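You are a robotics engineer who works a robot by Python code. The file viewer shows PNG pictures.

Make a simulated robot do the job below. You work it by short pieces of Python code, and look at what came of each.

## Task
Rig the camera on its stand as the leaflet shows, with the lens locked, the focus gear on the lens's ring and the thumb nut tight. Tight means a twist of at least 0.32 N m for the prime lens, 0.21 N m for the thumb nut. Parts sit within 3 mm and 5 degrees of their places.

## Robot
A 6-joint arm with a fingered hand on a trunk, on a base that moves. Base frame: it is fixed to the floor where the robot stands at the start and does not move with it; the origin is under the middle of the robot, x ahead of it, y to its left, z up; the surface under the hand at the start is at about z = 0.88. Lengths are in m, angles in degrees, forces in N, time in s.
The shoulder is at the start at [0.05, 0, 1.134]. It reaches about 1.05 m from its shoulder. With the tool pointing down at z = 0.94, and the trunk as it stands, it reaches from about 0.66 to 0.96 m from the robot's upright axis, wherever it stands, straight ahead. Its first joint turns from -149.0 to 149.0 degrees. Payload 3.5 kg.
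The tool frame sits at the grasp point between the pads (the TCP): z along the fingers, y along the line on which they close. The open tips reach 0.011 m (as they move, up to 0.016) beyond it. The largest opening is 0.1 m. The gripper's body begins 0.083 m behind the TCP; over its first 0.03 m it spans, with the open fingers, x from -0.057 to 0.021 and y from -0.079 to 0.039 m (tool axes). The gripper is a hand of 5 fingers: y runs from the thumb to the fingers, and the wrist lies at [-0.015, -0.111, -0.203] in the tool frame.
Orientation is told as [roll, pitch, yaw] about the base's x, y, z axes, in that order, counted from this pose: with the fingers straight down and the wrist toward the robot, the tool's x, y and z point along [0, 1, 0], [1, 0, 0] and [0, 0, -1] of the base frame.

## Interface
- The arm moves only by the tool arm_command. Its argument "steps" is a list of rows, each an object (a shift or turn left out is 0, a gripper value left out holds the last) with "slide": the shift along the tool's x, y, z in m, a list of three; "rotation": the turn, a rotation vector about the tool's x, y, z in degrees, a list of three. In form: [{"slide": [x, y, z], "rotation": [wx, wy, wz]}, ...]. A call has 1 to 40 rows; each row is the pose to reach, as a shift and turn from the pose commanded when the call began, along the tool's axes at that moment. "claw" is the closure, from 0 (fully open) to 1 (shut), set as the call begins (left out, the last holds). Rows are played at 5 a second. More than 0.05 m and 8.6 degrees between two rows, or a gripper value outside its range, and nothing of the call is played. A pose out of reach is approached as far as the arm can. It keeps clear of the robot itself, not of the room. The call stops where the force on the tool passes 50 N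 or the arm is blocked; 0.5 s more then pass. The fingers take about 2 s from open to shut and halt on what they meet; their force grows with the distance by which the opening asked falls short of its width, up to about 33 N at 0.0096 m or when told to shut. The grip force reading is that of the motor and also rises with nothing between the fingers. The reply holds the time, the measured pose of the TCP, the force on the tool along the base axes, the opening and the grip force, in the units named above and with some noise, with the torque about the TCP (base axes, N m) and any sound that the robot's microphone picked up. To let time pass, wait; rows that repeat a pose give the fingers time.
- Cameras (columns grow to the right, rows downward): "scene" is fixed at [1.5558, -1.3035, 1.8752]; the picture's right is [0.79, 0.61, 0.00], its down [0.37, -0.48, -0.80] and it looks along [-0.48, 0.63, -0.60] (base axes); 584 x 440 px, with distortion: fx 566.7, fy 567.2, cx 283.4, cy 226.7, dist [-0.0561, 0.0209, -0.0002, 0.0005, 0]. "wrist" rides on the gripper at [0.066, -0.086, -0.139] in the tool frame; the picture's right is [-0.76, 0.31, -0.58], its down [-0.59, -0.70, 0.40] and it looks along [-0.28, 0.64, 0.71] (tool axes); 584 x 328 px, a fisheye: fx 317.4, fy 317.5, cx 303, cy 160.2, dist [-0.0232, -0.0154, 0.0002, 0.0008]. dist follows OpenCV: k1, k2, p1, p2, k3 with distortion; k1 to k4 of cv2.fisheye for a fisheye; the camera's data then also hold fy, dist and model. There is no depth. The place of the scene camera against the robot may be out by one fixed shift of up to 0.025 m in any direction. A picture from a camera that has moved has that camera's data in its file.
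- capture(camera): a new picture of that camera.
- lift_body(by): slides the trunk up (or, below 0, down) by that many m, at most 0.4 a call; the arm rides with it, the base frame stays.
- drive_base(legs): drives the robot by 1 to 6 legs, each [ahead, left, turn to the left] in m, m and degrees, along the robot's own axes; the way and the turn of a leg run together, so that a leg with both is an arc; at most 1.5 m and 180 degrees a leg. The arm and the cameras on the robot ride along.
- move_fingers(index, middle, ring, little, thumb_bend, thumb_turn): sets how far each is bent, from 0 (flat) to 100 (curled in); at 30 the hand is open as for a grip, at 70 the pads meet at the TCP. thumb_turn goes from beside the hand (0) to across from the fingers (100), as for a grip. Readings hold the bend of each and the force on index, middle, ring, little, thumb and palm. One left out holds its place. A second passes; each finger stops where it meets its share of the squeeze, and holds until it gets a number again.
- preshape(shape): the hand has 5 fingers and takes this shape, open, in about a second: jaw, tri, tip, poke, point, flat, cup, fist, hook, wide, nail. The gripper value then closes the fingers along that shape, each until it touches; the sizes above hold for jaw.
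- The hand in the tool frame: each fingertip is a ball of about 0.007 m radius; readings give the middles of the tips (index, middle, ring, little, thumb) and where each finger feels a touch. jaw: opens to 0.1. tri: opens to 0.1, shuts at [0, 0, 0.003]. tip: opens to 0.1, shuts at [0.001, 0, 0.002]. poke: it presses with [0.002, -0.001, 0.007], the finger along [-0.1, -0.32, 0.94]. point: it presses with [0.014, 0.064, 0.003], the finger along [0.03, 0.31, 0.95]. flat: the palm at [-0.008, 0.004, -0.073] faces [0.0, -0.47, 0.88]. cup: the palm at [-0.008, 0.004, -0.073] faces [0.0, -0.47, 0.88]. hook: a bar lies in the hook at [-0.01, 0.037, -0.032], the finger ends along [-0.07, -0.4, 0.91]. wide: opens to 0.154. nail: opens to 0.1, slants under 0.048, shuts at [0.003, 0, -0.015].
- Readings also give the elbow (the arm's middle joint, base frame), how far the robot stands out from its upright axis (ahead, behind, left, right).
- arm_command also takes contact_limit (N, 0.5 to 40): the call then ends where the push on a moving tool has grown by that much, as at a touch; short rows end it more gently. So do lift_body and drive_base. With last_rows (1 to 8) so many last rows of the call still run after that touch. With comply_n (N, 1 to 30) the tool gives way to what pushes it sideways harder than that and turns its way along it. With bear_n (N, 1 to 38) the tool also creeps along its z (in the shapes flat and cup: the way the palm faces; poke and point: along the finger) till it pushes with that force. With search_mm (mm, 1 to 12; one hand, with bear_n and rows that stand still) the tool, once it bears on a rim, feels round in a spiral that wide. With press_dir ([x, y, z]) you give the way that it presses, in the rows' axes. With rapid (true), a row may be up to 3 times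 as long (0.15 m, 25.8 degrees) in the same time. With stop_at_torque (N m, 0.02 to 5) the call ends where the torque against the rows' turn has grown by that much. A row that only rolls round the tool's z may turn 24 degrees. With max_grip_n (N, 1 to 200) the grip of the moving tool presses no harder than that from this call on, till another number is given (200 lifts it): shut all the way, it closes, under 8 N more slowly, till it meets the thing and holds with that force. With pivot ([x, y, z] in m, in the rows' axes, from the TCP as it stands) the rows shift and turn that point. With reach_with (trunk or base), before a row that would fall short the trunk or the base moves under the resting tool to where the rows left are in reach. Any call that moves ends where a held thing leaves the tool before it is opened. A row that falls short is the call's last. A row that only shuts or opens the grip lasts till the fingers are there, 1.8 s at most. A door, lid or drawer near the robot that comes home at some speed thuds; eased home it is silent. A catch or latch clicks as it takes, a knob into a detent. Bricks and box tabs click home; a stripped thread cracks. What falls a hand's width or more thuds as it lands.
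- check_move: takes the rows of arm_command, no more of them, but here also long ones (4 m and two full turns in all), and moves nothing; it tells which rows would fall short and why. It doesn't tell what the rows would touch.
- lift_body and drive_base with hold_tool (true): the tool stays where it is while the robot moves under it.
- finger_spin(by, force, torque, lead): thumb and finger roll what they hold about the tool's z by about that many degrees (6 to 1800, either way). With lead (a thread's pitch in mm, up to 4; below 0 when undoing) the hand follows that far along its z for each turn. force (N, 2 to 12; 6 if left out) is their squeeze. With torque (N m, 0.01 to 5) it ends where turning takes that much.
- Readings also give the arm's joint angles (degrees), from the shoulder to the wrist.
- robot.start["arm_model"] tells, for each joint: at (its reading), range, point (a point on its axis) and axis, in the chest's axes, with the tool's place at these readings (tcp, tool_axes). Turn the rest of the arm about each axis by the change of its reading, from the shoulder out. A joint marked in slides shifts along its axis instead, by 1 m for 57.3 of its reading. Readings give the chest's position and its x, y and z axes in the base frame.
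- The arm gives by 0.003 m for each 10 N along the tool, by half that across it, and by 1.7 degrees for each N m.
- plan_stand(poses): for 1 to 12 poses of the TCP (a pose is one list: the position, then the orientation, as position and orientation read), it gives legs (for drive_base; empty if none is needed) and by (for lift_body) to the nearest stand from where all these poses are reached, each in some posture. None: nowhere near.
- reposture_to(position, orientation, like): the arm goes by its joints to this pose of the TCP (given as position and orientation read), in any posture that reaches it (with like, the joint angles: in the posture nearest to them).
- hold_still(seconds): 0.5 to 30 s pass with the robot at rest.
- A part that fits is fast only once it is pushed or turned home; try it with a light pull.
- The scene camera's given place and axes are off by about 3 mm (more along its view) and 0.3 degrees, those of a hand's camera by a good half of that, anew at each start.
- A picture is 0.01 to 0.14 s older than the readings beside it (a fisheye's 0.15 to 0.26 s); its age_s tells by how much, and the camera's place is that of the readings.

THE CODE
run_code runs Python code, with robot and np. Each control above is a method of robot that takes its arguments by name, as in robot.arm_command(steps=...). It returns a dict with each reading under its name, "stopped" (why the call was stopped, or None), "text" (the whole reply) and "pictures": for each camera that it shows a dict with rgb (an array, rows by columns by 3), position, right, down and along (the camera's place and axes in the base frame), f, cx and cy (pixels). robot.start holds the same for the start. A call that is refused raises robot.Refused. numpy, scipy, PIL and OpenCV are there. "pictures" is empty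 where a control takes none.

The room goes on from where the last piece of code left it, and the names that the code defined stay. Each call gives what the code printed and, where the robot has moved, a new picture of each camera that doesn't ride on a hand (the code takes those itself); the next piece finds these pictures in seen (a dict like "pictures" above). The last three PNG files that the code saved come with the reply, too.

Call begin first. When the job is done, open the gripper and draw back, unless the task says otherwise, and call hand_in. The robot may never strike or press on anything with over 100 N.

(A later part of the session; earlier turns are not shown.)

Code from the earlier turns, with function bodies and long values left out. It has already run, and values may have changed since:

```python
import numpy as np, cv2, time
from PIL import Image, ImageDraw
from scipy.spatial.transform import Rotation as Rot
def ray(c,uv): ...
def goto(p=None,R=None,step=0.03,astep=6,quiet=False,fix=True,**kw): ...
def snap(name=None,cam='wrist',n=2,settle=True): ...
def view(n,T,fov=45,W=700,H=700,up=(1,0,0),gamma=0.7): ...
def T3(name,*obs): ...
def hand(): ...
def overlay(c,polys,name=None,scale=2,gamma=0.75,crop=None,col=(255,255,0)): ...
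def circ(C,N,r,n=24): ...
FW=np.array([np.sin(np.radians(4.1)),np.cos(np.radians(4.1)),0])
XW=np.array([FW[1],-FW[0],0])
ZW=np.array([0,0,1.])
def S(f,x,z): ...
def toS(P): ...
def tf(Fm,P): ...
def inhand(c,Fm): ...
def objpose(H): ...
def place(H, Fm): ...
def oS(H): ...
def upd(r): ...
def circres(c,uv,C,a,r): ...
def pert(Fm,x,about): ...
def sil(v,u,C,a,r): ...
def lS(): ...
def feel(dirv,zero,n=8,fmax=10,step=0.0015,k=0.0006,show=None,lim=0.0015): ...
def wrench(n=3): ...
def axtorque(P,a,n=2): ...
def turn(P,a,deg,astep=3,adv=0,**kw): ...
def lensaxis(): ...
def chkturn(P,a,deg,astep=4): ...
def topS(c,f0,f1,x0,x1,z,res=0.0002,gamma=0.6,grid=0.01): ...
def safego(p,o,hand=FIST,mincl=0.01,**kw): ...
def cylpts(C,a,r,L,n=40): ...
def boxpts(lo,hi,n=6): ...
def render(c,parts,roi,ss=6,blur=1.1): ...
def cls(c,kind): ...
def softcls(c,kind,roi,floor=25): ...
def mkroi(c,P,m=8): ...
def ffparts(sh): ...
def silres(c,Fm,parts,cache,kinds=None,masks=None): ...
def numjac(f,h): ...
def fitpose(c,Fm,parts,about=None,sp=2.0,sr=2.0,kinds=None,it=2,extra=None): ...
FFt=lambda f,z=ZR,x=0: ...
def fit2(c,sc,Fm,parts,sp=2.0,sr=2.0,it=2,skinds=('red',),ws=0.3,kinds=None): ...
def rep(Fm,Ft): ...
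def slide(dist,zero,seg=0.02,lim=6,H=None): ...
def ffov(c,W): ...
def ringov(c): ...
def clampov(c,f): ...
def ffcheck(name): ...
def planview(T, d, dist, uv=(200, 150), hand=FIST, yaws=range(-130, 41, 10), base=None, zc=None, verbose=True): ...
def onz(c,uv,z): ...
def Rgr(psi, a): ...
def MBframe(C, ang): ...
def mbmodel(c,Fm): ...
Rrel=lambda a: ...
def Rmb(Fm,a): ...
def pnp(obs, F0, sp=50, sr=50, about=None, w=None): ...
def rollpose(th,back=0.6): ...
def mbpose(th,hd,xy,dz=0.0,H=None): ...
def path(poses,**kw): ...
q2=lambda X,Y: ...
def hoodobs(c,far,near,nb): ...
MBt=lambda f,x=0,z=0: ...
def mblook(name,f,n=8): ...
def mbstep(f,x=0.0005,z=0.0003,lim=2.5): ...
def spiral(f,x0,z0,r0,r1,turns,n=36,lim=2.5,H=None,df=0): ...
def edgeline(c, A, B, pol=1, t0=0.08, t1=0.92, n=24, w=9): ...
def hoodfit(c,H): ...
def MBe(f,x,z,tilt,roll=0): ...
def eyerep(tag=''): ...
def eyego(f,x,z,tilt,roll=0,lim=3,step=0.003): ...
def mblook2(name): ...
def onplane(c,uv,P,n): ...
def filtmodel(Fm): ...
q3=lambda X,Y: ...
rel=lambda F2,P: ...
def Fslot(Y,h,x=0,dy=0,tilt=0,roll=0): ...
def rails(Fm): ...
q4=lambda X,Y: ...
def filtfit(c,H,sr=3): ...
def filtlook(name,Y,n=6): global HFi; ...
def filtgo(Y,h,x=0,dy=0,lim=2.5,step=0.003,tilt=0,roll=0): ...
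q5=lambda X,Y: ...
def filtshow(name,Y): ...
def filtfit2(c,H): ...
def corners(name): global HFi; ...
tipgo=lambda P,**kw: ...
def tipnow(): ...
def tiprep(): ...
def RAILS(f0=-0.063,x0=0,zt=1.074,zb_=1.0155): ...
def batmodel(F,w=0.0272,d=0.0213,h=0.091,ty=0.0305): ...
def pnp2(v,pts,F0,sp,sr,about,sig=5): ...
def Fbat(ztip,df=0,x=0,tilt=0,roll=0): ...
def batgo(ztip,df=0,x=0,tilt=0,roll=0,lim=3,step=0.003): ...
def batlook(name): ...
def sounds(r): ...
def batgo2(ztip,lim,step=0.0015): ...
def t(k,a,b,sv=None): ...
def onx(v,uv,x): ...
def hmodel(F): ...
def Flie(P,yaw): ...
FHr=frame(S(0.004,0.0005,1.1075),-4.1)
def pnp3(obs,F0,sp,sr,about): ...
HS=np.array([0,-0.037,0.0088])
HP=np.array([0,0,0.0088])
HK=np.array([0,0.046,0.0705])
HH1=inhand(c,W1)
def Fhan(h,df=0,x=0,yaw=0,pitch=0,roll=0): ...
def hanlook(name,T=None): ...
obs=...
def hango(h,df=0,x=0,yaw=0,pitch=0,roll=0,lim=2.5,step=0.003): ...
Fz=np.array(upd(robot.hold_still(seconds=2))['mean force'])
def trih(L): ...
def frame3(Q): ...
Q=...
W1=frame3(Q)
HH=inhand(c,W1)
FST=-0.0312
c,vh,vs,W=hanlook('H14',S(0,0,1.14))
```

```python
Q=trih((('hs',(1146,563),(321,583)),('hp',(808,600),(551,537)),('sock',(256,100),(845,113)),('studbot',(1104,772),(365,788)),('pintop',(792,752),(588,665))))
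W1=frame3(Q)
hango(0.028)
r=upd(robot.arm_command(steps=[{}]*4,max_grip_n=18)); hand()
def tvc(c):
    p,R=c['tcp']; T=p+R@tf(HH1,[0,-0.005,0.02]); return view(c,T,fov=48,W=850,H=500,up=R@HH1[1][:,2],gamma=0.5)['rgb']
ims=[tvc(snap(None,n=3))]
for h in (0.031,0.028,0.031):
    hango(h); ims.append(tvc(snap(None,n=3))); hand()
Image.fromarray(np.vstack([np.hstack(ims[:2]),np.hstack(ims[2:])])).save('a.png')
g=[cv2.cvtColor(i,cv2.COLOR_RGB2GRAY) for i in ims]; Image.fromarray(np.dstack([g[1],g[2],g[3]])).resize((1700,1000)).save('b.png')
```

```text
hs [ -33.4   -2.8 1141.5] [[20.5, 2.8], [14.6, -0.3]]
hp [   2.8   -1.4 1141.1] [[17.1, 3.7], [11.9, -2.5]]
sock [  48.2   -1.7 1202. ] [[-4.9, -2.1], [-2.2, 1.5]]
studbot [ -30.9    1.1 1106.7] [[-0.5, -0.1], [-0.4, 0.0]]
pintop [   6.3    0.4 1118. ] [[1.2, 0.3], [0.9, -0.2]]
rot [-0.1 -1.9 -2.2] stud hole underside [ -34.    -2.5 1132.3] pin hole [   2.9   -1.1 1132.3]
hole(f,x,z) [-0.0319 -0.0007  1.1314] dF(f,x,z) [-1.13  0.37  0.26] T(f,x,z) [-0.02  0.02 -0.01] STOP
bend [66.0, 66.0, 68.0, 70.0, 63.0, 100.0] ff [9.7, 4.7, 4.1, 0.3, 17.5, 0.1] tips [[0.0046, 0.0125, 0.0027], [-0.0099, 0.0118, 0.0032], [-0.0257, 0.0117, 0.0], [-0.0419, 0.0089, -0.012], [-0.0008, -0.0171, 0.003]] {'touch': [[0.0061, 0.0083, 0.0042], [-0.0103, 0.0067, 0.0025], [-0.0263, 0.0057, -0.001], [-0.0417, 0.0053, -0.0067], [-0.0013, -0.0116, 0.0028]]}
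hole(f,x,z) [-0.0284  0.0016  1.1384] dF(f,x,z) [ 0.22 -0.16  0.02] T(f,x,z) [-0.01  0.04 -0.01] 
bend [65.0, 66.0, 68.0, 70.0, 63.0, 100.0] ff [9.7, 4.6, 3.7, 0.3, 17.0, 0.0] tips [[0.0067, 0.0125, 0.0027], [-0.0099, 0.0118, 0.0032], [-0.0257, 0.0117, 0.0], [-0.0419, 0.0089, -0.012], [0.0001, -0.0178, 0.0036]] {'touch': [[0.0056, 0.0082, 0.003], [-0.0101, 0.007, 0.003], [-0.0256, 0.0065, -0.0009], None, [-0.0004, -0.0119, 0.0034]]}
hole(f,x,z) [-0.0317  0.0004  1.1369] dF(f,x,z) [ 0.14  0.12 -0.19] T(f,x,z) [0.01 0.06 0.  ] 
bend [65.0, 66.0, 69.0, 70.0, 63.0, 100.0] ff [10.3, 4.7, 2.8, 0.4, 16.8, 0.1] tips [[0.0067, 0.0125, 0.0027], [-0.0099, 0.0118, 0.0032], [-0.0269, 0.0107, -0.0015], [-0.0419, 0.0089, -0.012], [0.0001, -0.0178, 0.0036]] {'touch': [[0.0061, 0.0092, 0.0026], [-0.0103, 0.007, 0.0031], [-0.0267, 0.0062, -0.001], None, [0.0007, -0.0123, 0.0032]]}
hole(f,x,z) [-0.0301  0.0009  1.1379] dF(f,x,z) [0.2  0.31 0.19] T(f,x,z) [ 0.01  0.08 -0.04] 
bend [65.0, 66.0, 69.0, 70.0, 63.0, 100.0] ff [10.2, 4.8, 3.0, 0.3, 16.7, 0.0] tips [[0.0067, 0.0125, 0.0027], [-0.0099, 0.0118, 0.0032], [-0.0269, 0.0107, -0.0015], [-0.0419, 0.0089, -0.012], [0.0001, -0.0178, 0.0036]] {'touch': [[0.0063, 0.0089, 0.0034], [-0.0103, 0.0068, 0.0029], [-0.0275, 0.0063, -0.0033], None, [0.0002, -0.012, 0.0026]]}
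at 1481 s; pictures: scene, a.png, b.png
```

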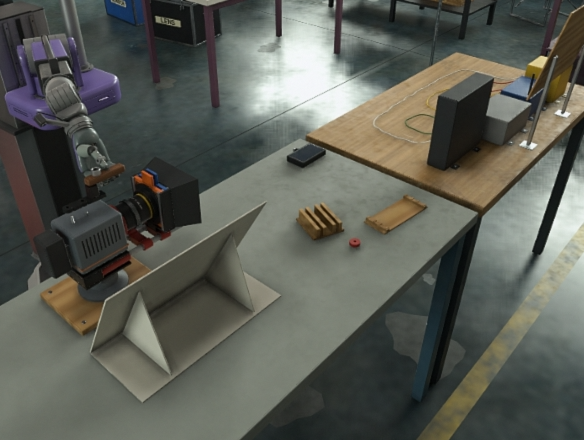

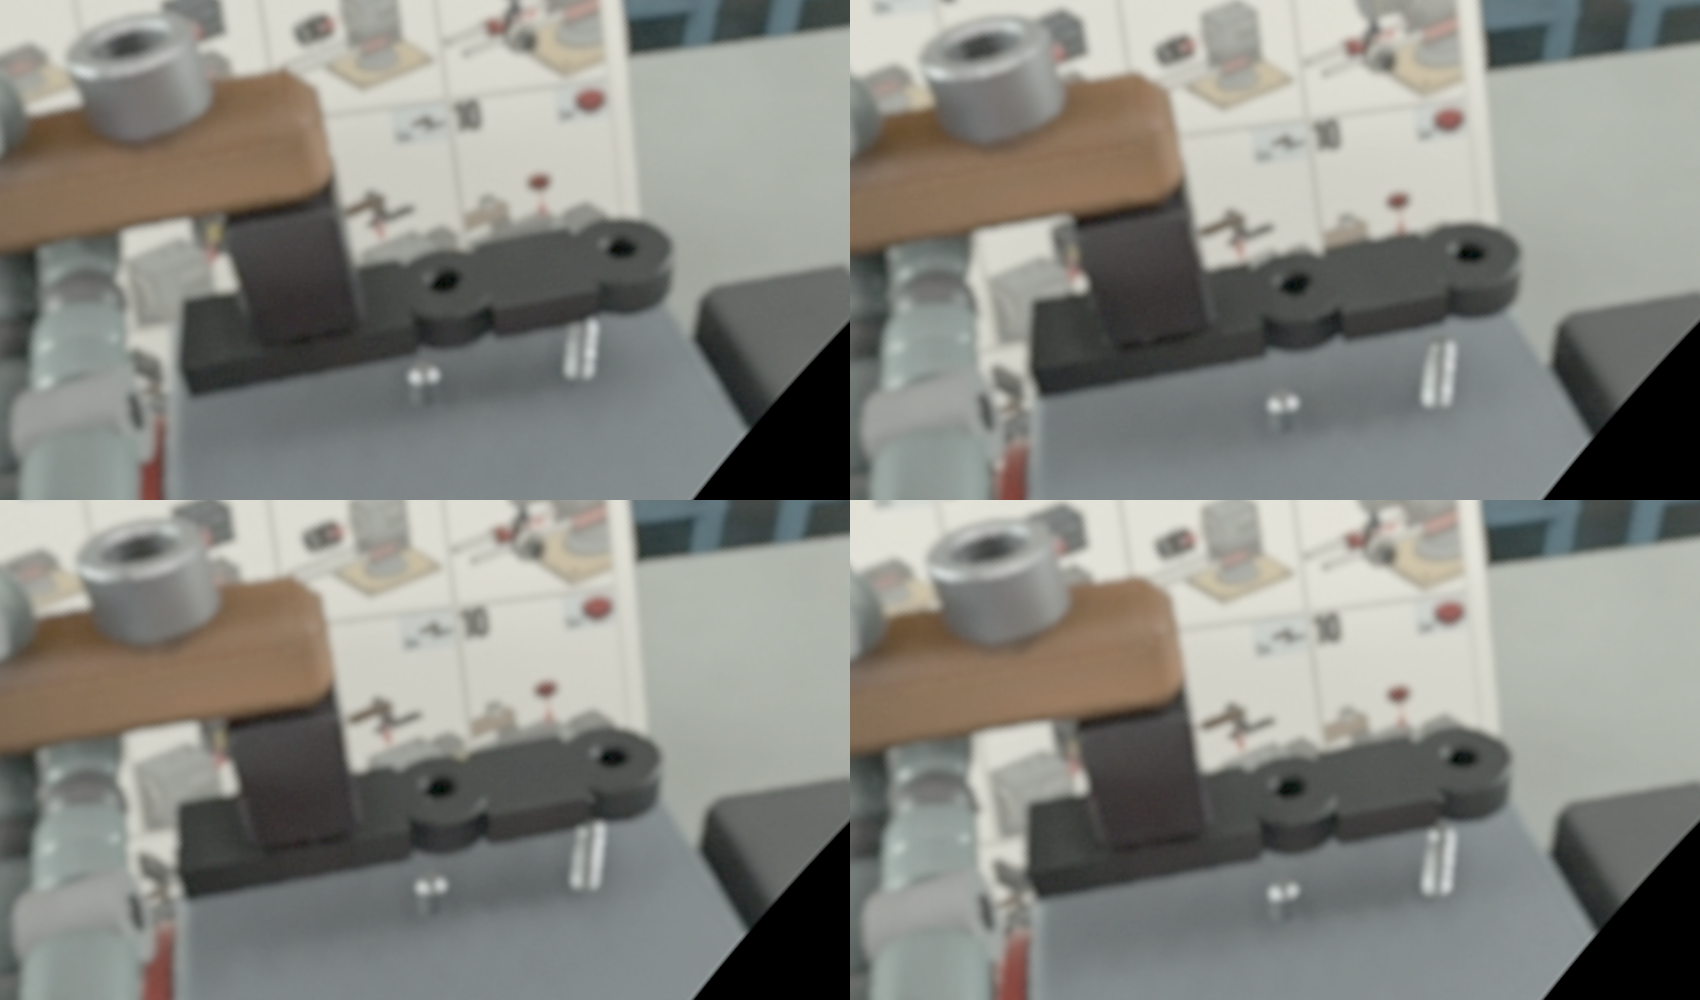

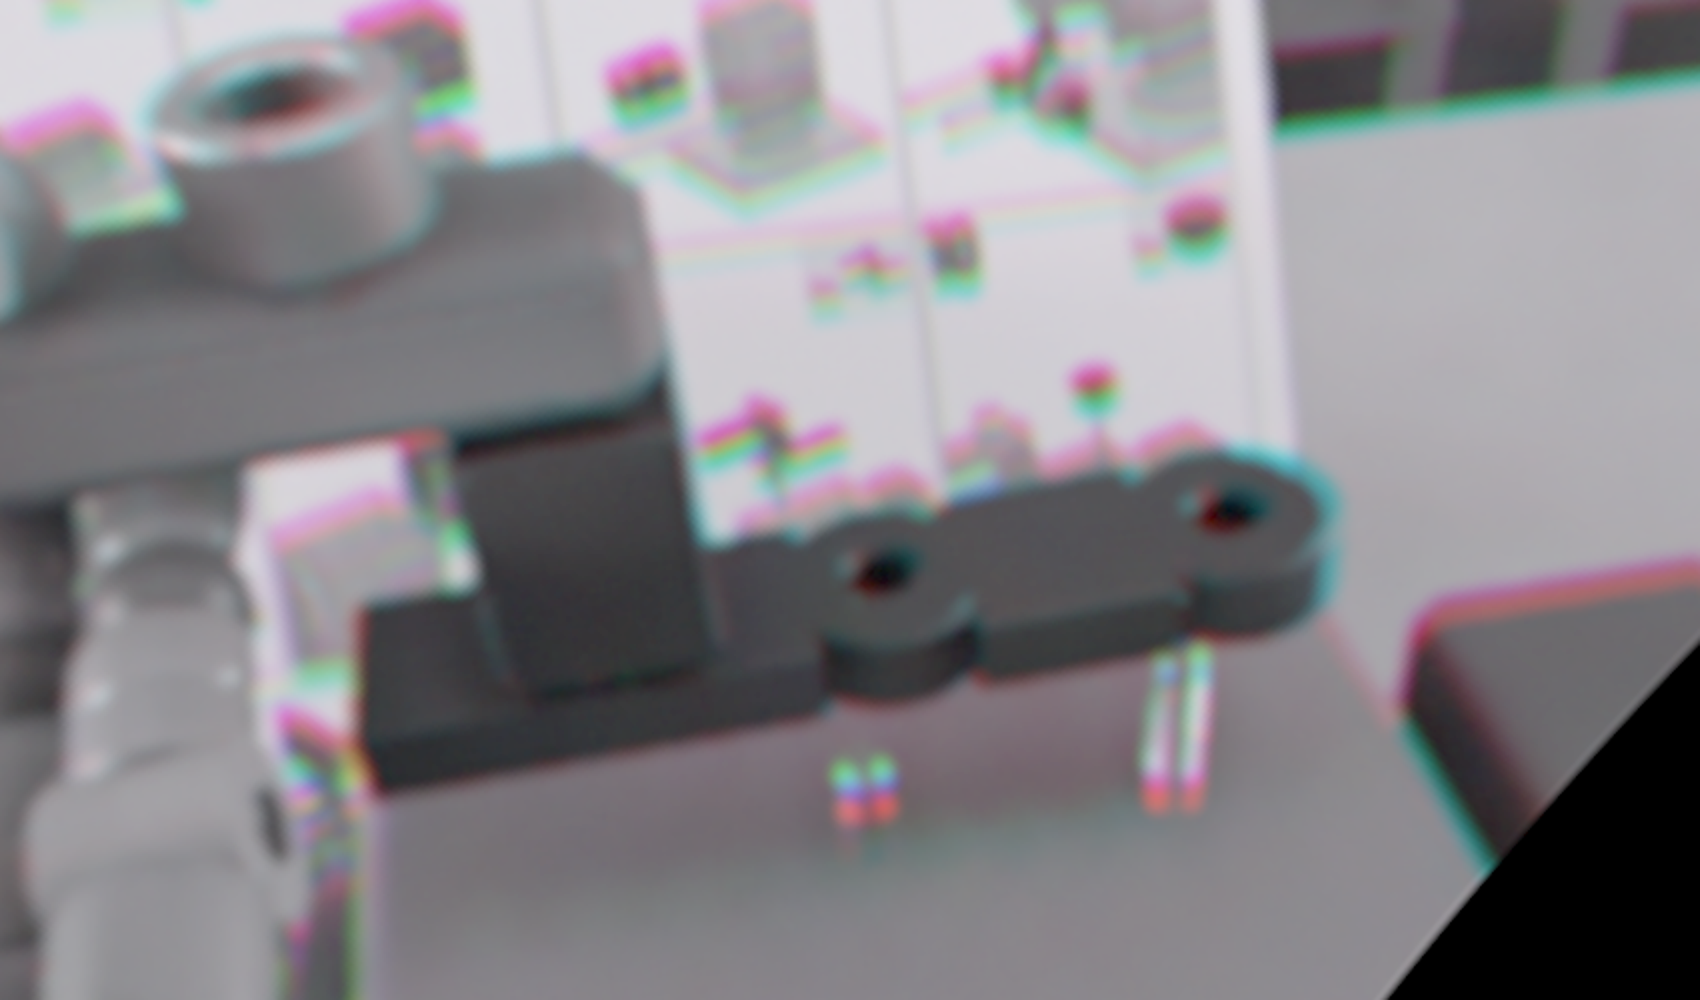

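```python
c,vh,vs,W=hanlook('H15',S(0,0,1.14))
c2=snap(None,n=3); print(np.abs(c2['rgb'].astype(int)-c['rgb']).mean(), np.abs(c2['rgb'].astype(int)-c['rgb']).max())
a=vs['rgb'].astype(float); Image.fromarray(np.clip((a-55)*2.0,0,255).astype(np.uint8)).save('b.png')
```

```text
0.9325944565096336 32
at 1482 s; pictures: scene, a.png, b.png
```

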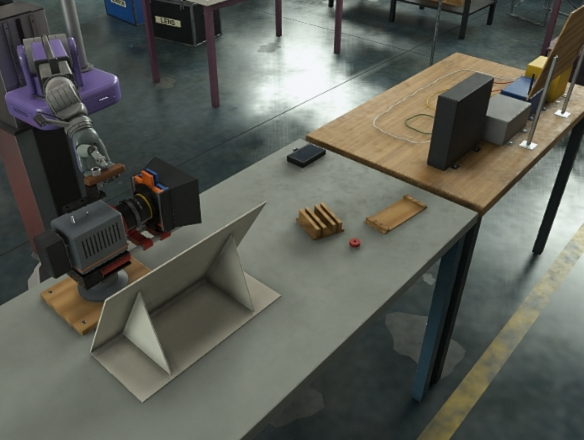

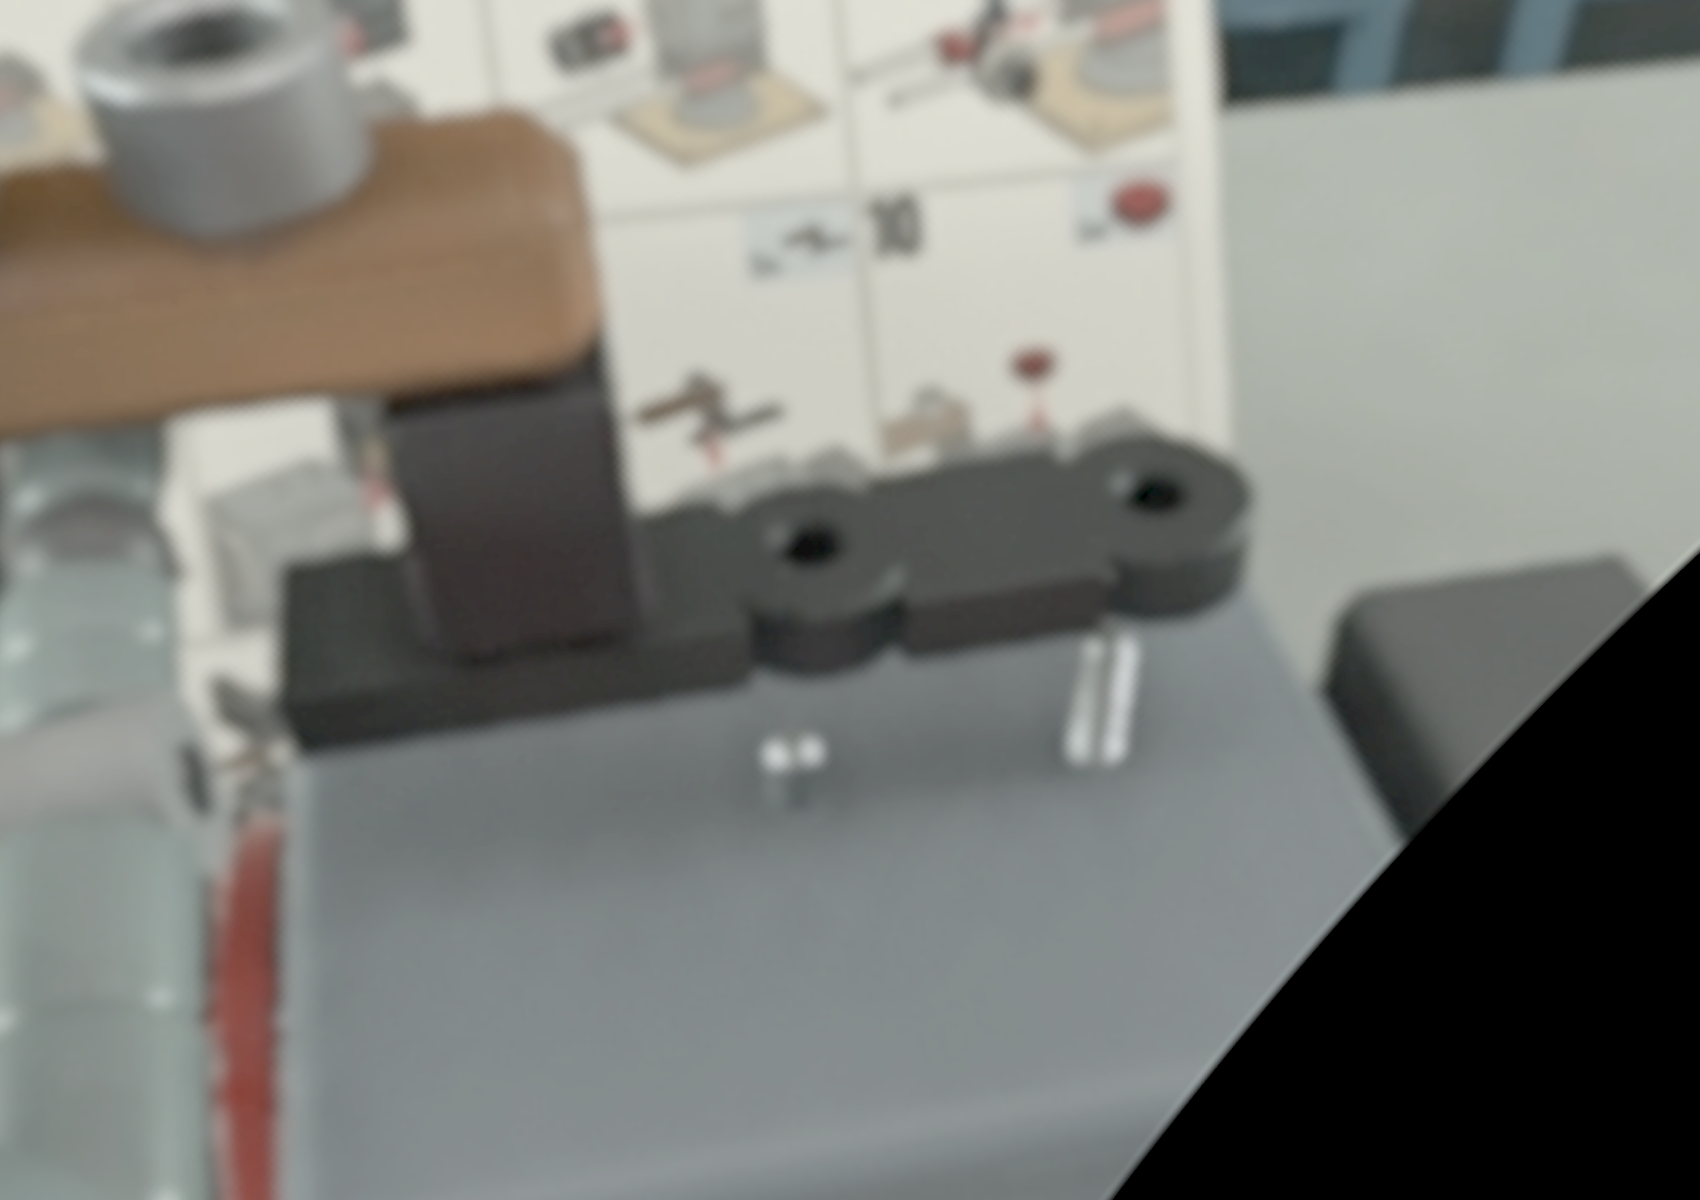

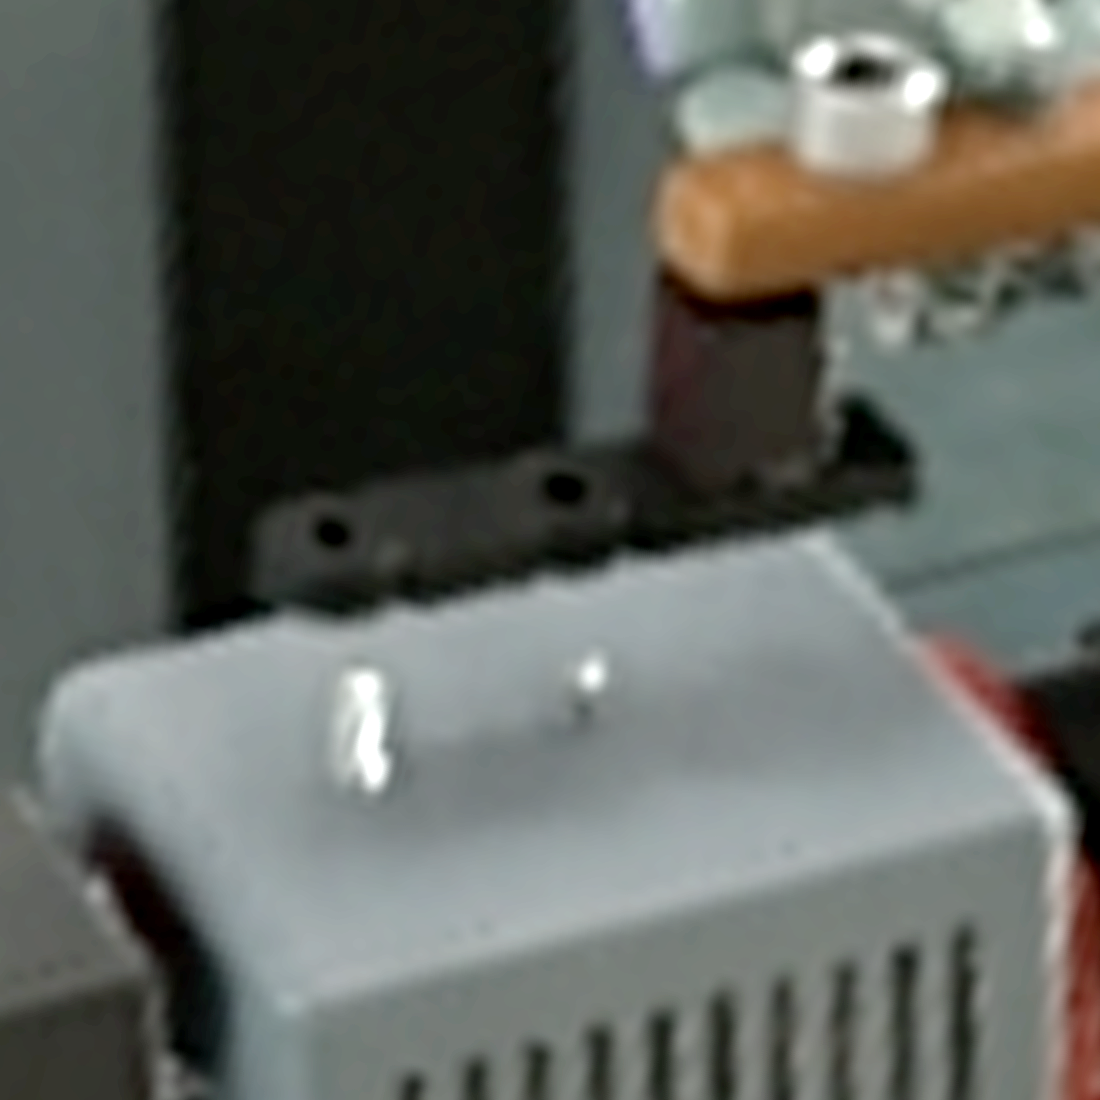

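```python
def vplane(a,b):
    d1=ray(vh,a); d2=ray(vs,b); p1=vh['position']; p2=vs['position']
    t_=np.linalg.solve(np.array([d1[:2],-d2[:2]]).T,(p2-p1)[:2]); P=p1+d1*t_[0]; P2=p2+d2*t_[1]
    return P,P2[2]
def trih2(L):
    Q={}
    for k,a,b in L:
        P,z2=vplane(a,b); Q[k]=P; print(k,(toS(P)*1000).round(1),'z scene',round(z2*1000,1))
    return Q
Q=trih2((('hs',(1152,490),(331,532)),('hp',(810,542),(565,487)),('sock',(204,36),(868,70)),('studbot',(1096,755),(361,788)),('studtop',(1114,635),(360,675)),('pintop',(794,742),(589,665))))
Q1=trih((('hs',(1152,490),(331,532)),('hp',(810,542),(565,487)),('sock',(204,36),(868,70)),('studbot',(1096,755),(361,788)),('pintop',(794,742),(589,665))))
W1=frame3(Q); W2=frame3(Q1)
```

```text
hs [-485.5 1059.9  227. ] z scene 1883.3
hp [   5.2   -5.8 1153.9] z scene 1146.3
sock [  51.6   -0.6 1209.8] z scene 1209.2
studbot [ -15.7  -35.7 1149.9] z scene 1079.8
studtop [ -24.1  -15.8 1144.9] z scene 1114.8
pintop [   6.4    0.2 1118.9] z scene 1117.9
hs [ -33.2   -1.8 1150.9] [[10.6, 1.3], [7.5, -0.1]]
hp [   3.7   -1.1 1149.5] [[6.2, 1.3], [4.3, -0.9]]
sock [  51.5   -0.2 1209.5] [[2.2, 1.0], [1.0, -0.7]]
studbot [ -31.3    1.6 1107.1] [[2.6, 0.4], [2.2, -0.1]]
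pintop [   6.3    0.8 1118.3] [[0.7, 0.1], [0.5, -0.1]]
rot [-13.1  50.4  87.5] stud hole underside [-219.7  489.3  727. ] pin hole [-216.4  455.4  741.4]
rot [-2.  0. -1.] stud hole underside [ -33.6   -1.8 1142. ] pin hole [   3.4   -1.1 1140.8]
at 1482 s; pictures: none, as the robot has not moved
```

```python
HH=inhand(c,W2); X=0.0004
hango(0.027,0,X,step=0.002); hango(0.0225,0,X,step=0.002); hango(0.017,0,X,step=0.0015,lim=2)
c,vh,vs,W=hanlook('H16',S(0,0,1.14))
Image.fromarray(overlay(vh,hmodel(W)[-7:]+[circ(S(FST,0.001,z),ZW,0.003,16) for z in (1.1075,1.128)],scale=1,gamma=1)).save('a.png')
a=vs['rgb'].astype(float); Image.fromarray(np.clip((a-55)*2.0,0,255).astype(np.uint8)).save('b.png')
```

```text
hole(f,x,z) [-0.0319  0.0013  1.1346] dF(f,x,z) [-0.15  0.25 -0.05] T(f,x,z) [-0.01  0.05 -0.02] 
hole(f,x,z) [-0.0299  0.0026  1.1291] dF(f,x,z) [-0.22  0.11 -0.02] T(f,x,z) [-0.01  0.04 -0.01] 
hole(f,x,z) [-0.0318  0.0011  1.1239] dF(f,x,z) [-0.38  0.08 -0.12] T(f,x,z) [ 0.01  0.04 -0.01]
at 1488 s; pictures: scene, a.png, b.png
```

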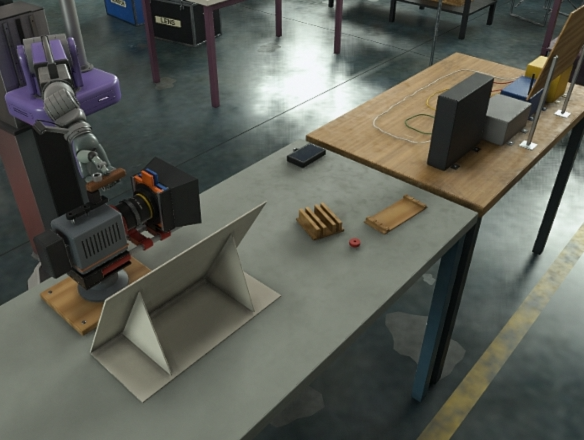

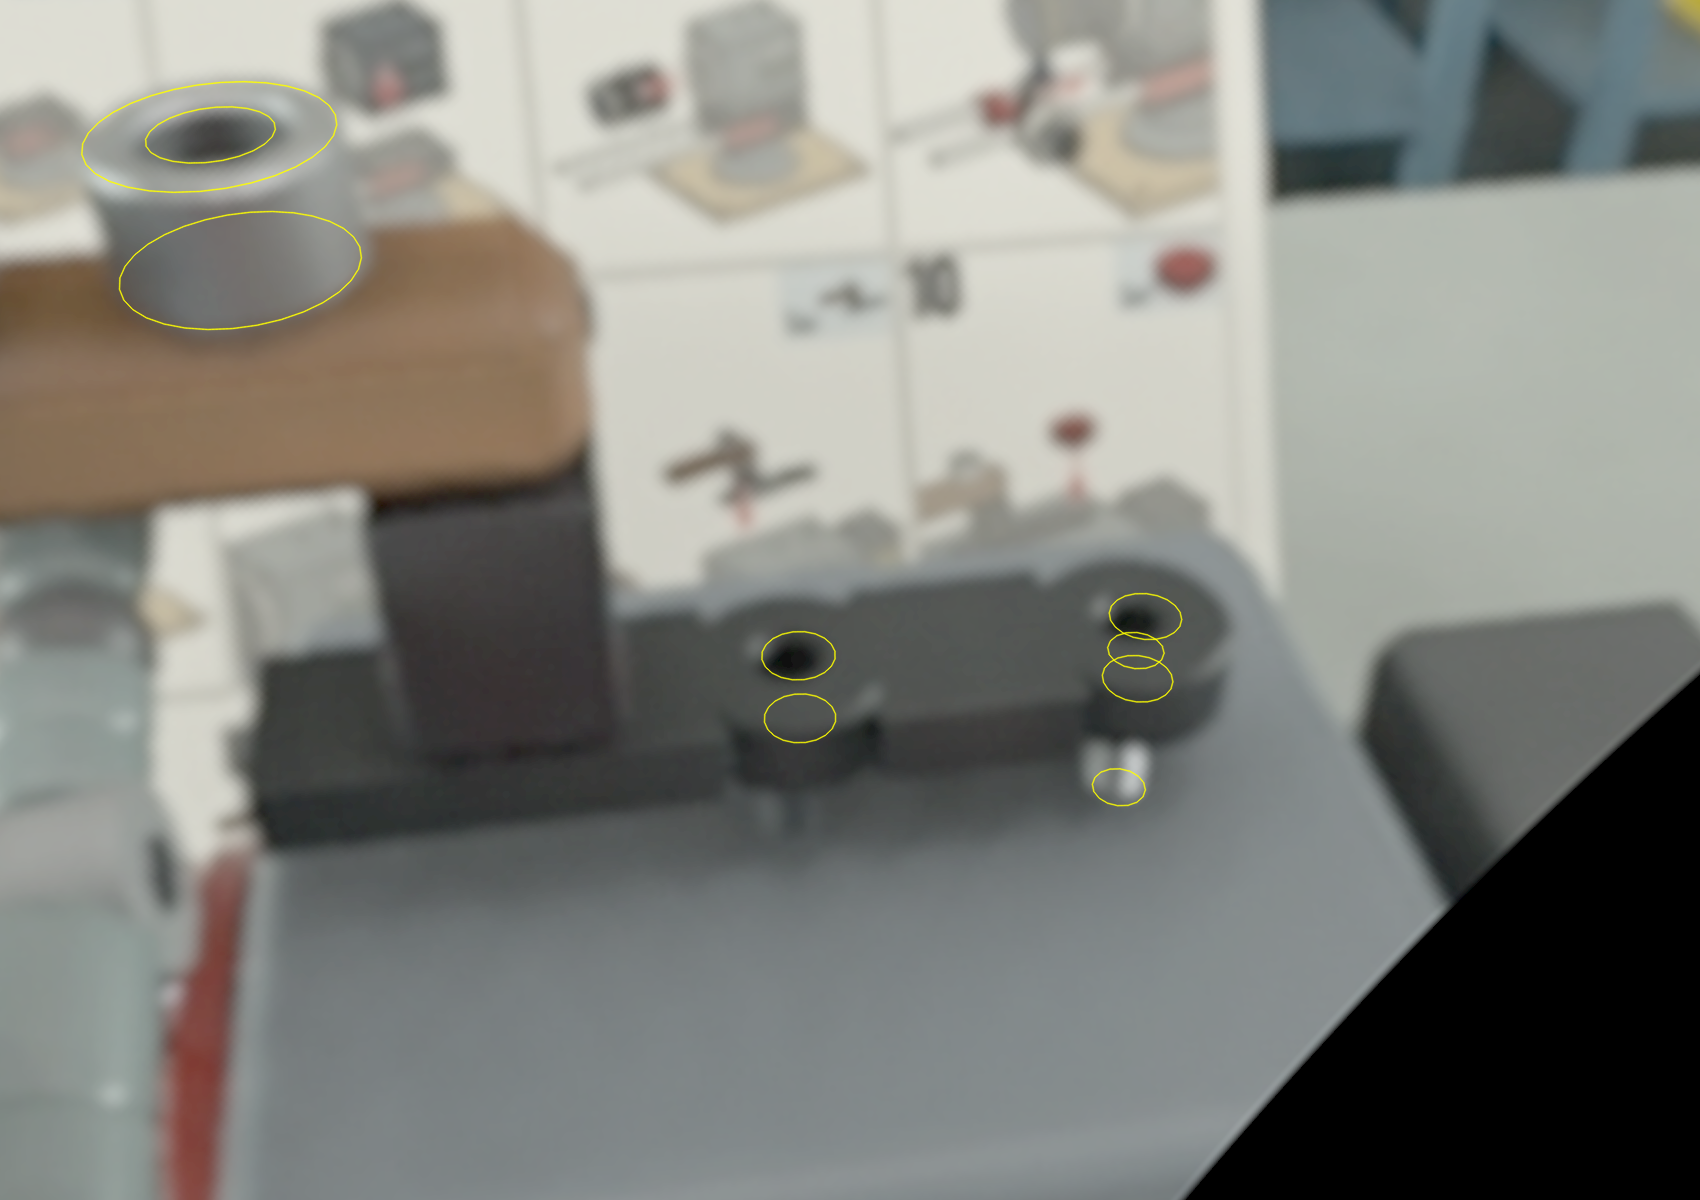

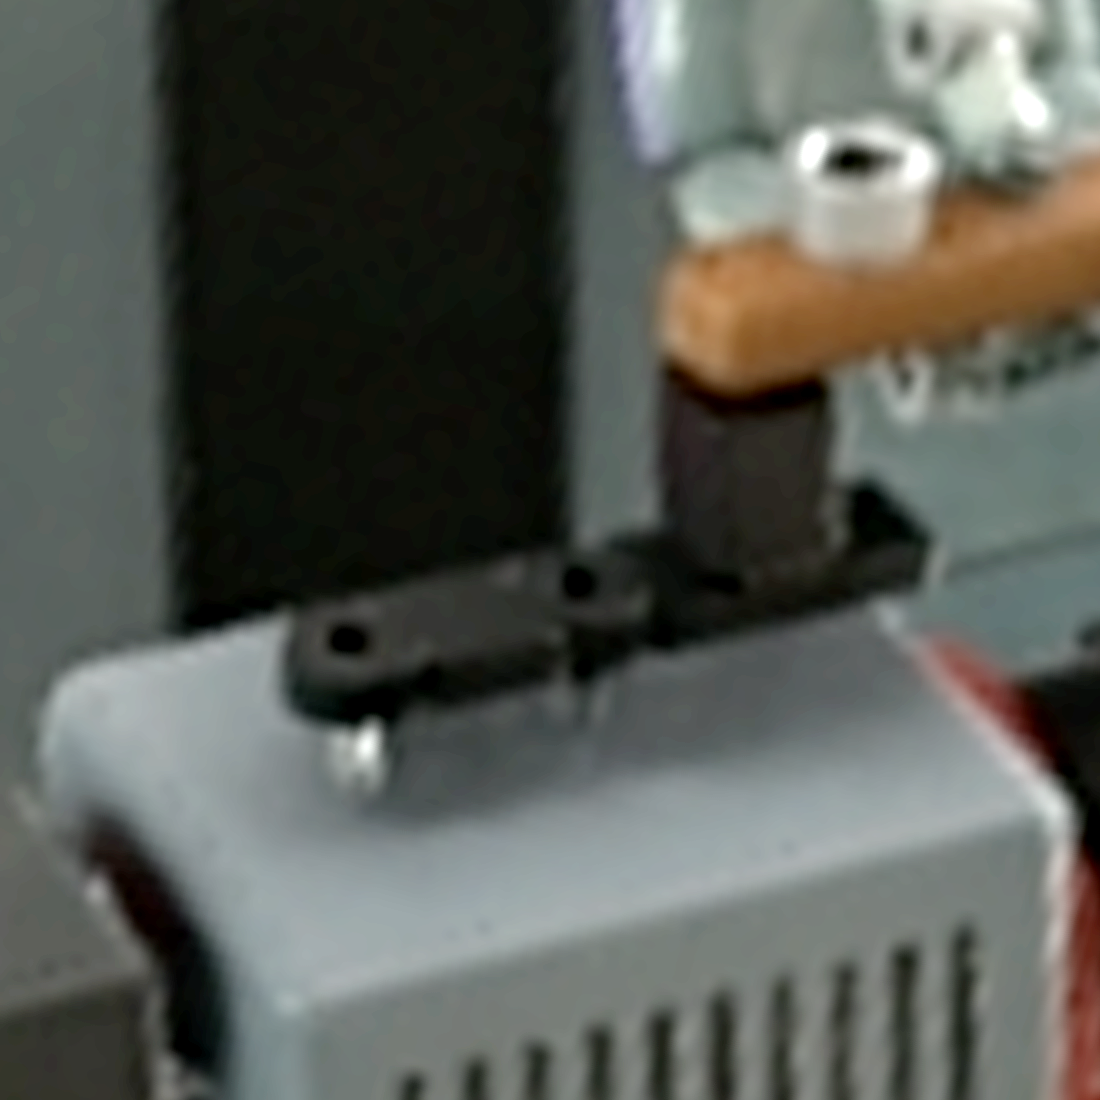

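```python
for h in (0.0125,0.009,0.005):
    d,st=hango(h,0,X,step=0.0015,lim=2)
    if st or d[2]>1: break
c,vh,vs,W=hanlook('H17',S(0,0,1.14))
Image.fromarray(overlay(vh,hmodel(W)[-7:]+[circ(S(FST+df,0.001,1.118),ZW,0.003,16) for df in (0.037,)],scale=1,gamma=1)).save('a.png')
a=vs['rgb'].astype(float); Image.fromarray(np.clip((a-55)*2.0,0,255).astype(np.uint8)).save('b.png')
```

```text
hole(f,x,z) [-0.0296  0.0008  1.1194] dF(f,x,z) [-0.12  0.12  0.42] T(f,x,z) [-0.01  0.02  0.  ] 
hole(f,x,z) [-0.0325 -0.      1.1186] dF(f,x,z) [ 0.27  0.28 -0.19] T(f,x,z) [0.   0.04 0.01] 
hole(f,x,z) [-0.031   0.0013  1.1161] dF(f,x,z) [1.28 0.23 0.76] T(f,x,z) [ 0.03  0.09 -0.01] STOP
at 1493 s; pictures: scene, a.png, b.png
```

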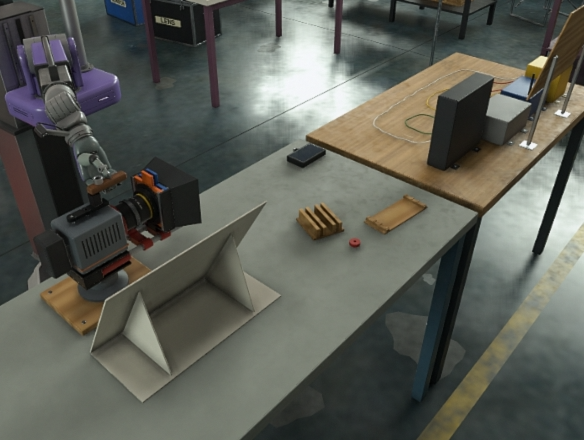

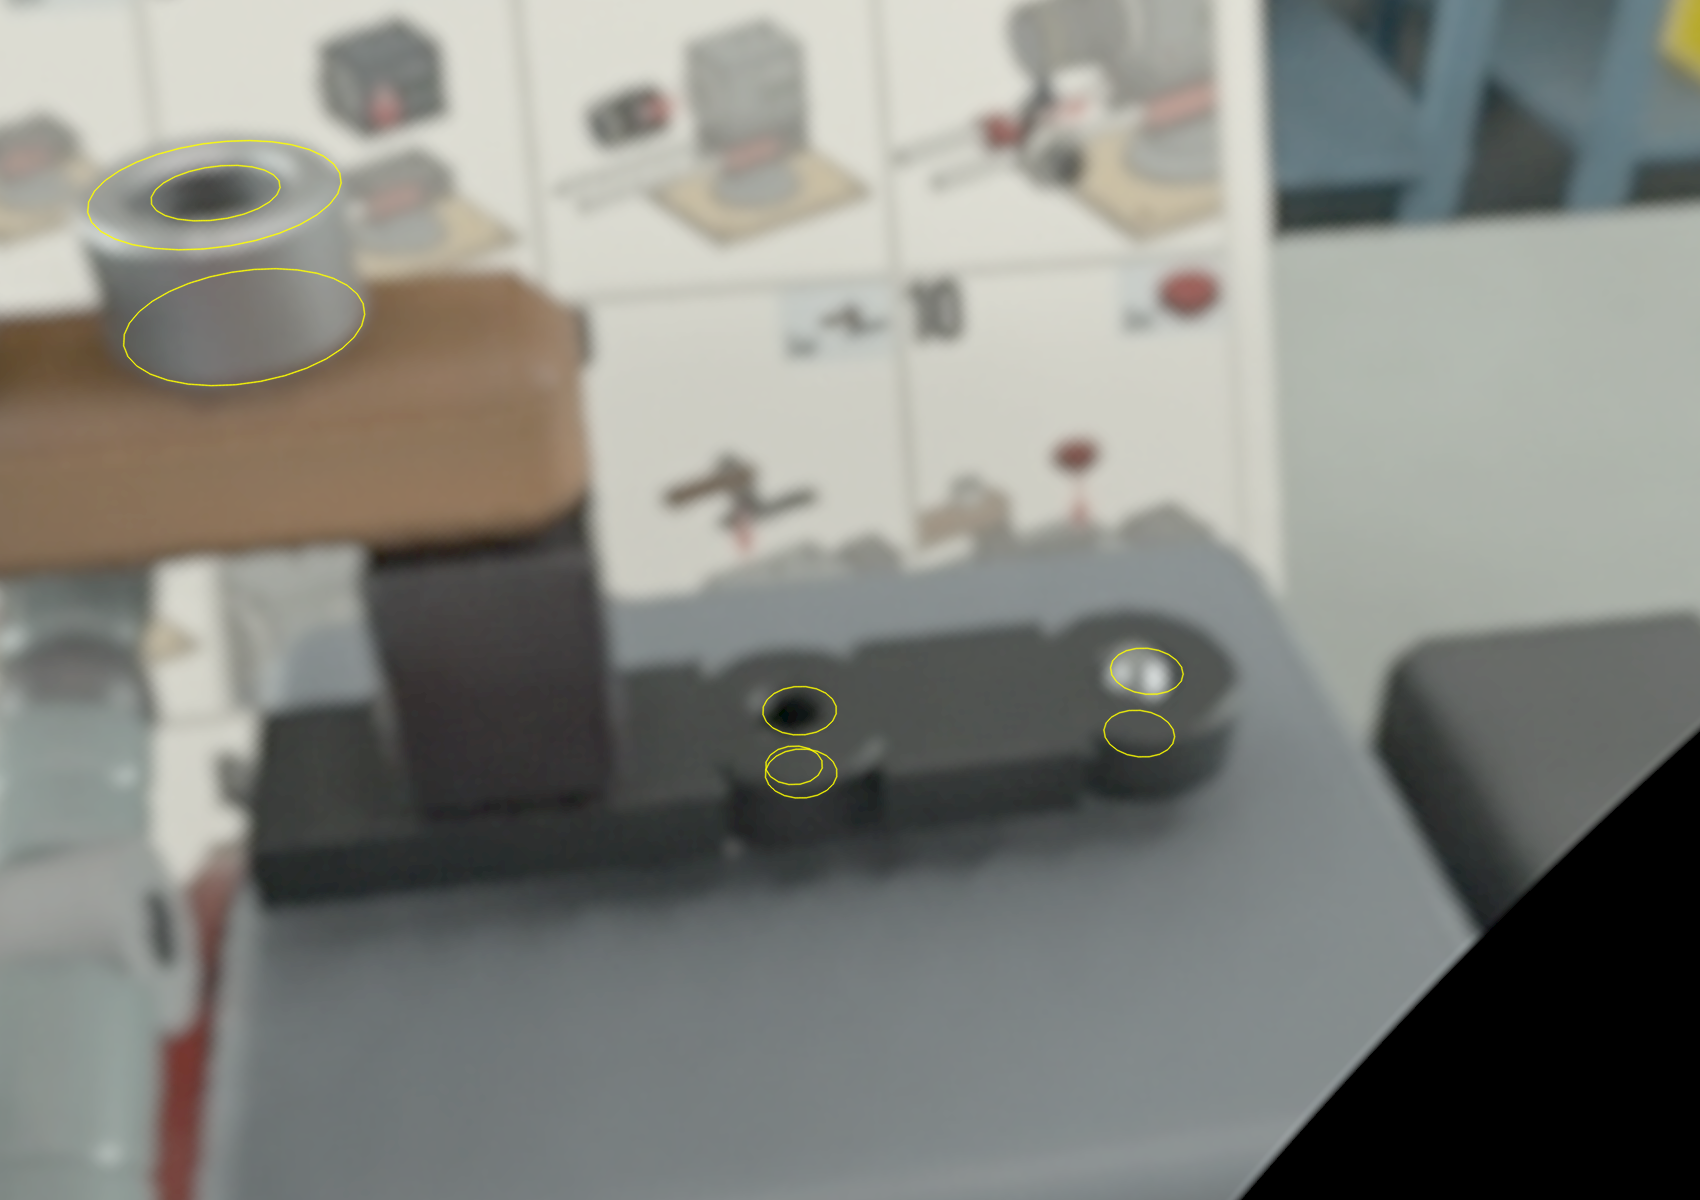

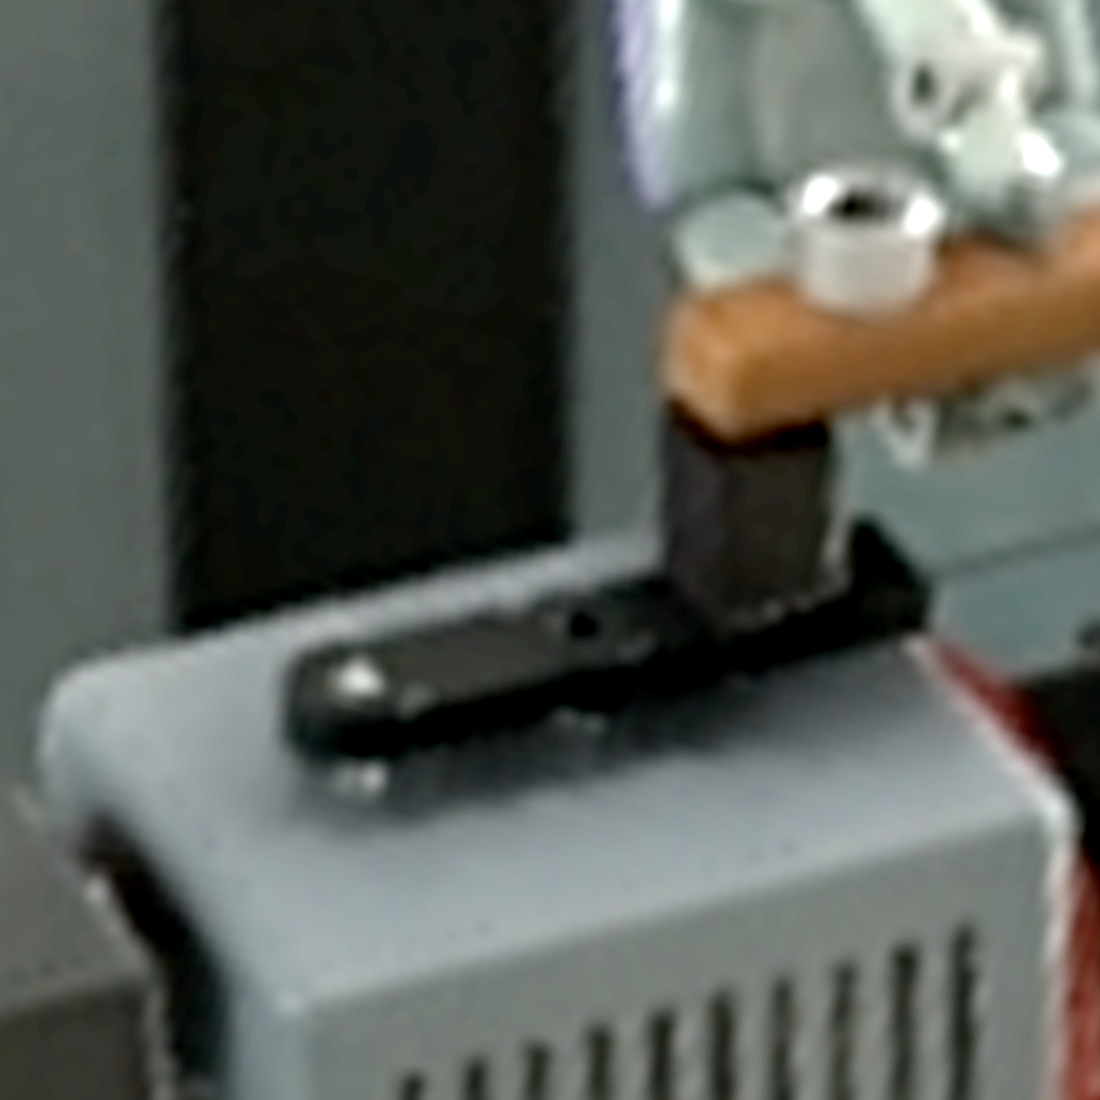

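```python
DF=0.001
for h in (0.006,0.003,0.0,-0.002):
    d,st=hango(h,DF,X,step=0.0015,lim=3)
    DF+=np.clip(d[0]*0.0004,-0.0008,0.0008)
    if d[2]>2.2: break
c,vh,vs,W=hanlook('H18',S(0,0,1.14))
Image.fromarray(overlay(vh,hmodel(W)[-7:]+[circ(S(FST+df,0.001,1.118),ZW,0.003,16) for df in (0.037,)],scale=1,gamma=1)).save('a.png')
a=vs['rgb'].astype(float); Image.fromarray(np.clip((a-55)*2.0,0,255).astype(np.uint8)).save('b.png')
```

```text
hole(f,x,z) [-0.032   0.0021  1.116 ] dF(f,x,z) [ 2.31 -0.2   2.5 ] T(f,x,z) [ 0.01 -0.    0.03]
at 1495 s; pictures: scene, a.png, b.png
```

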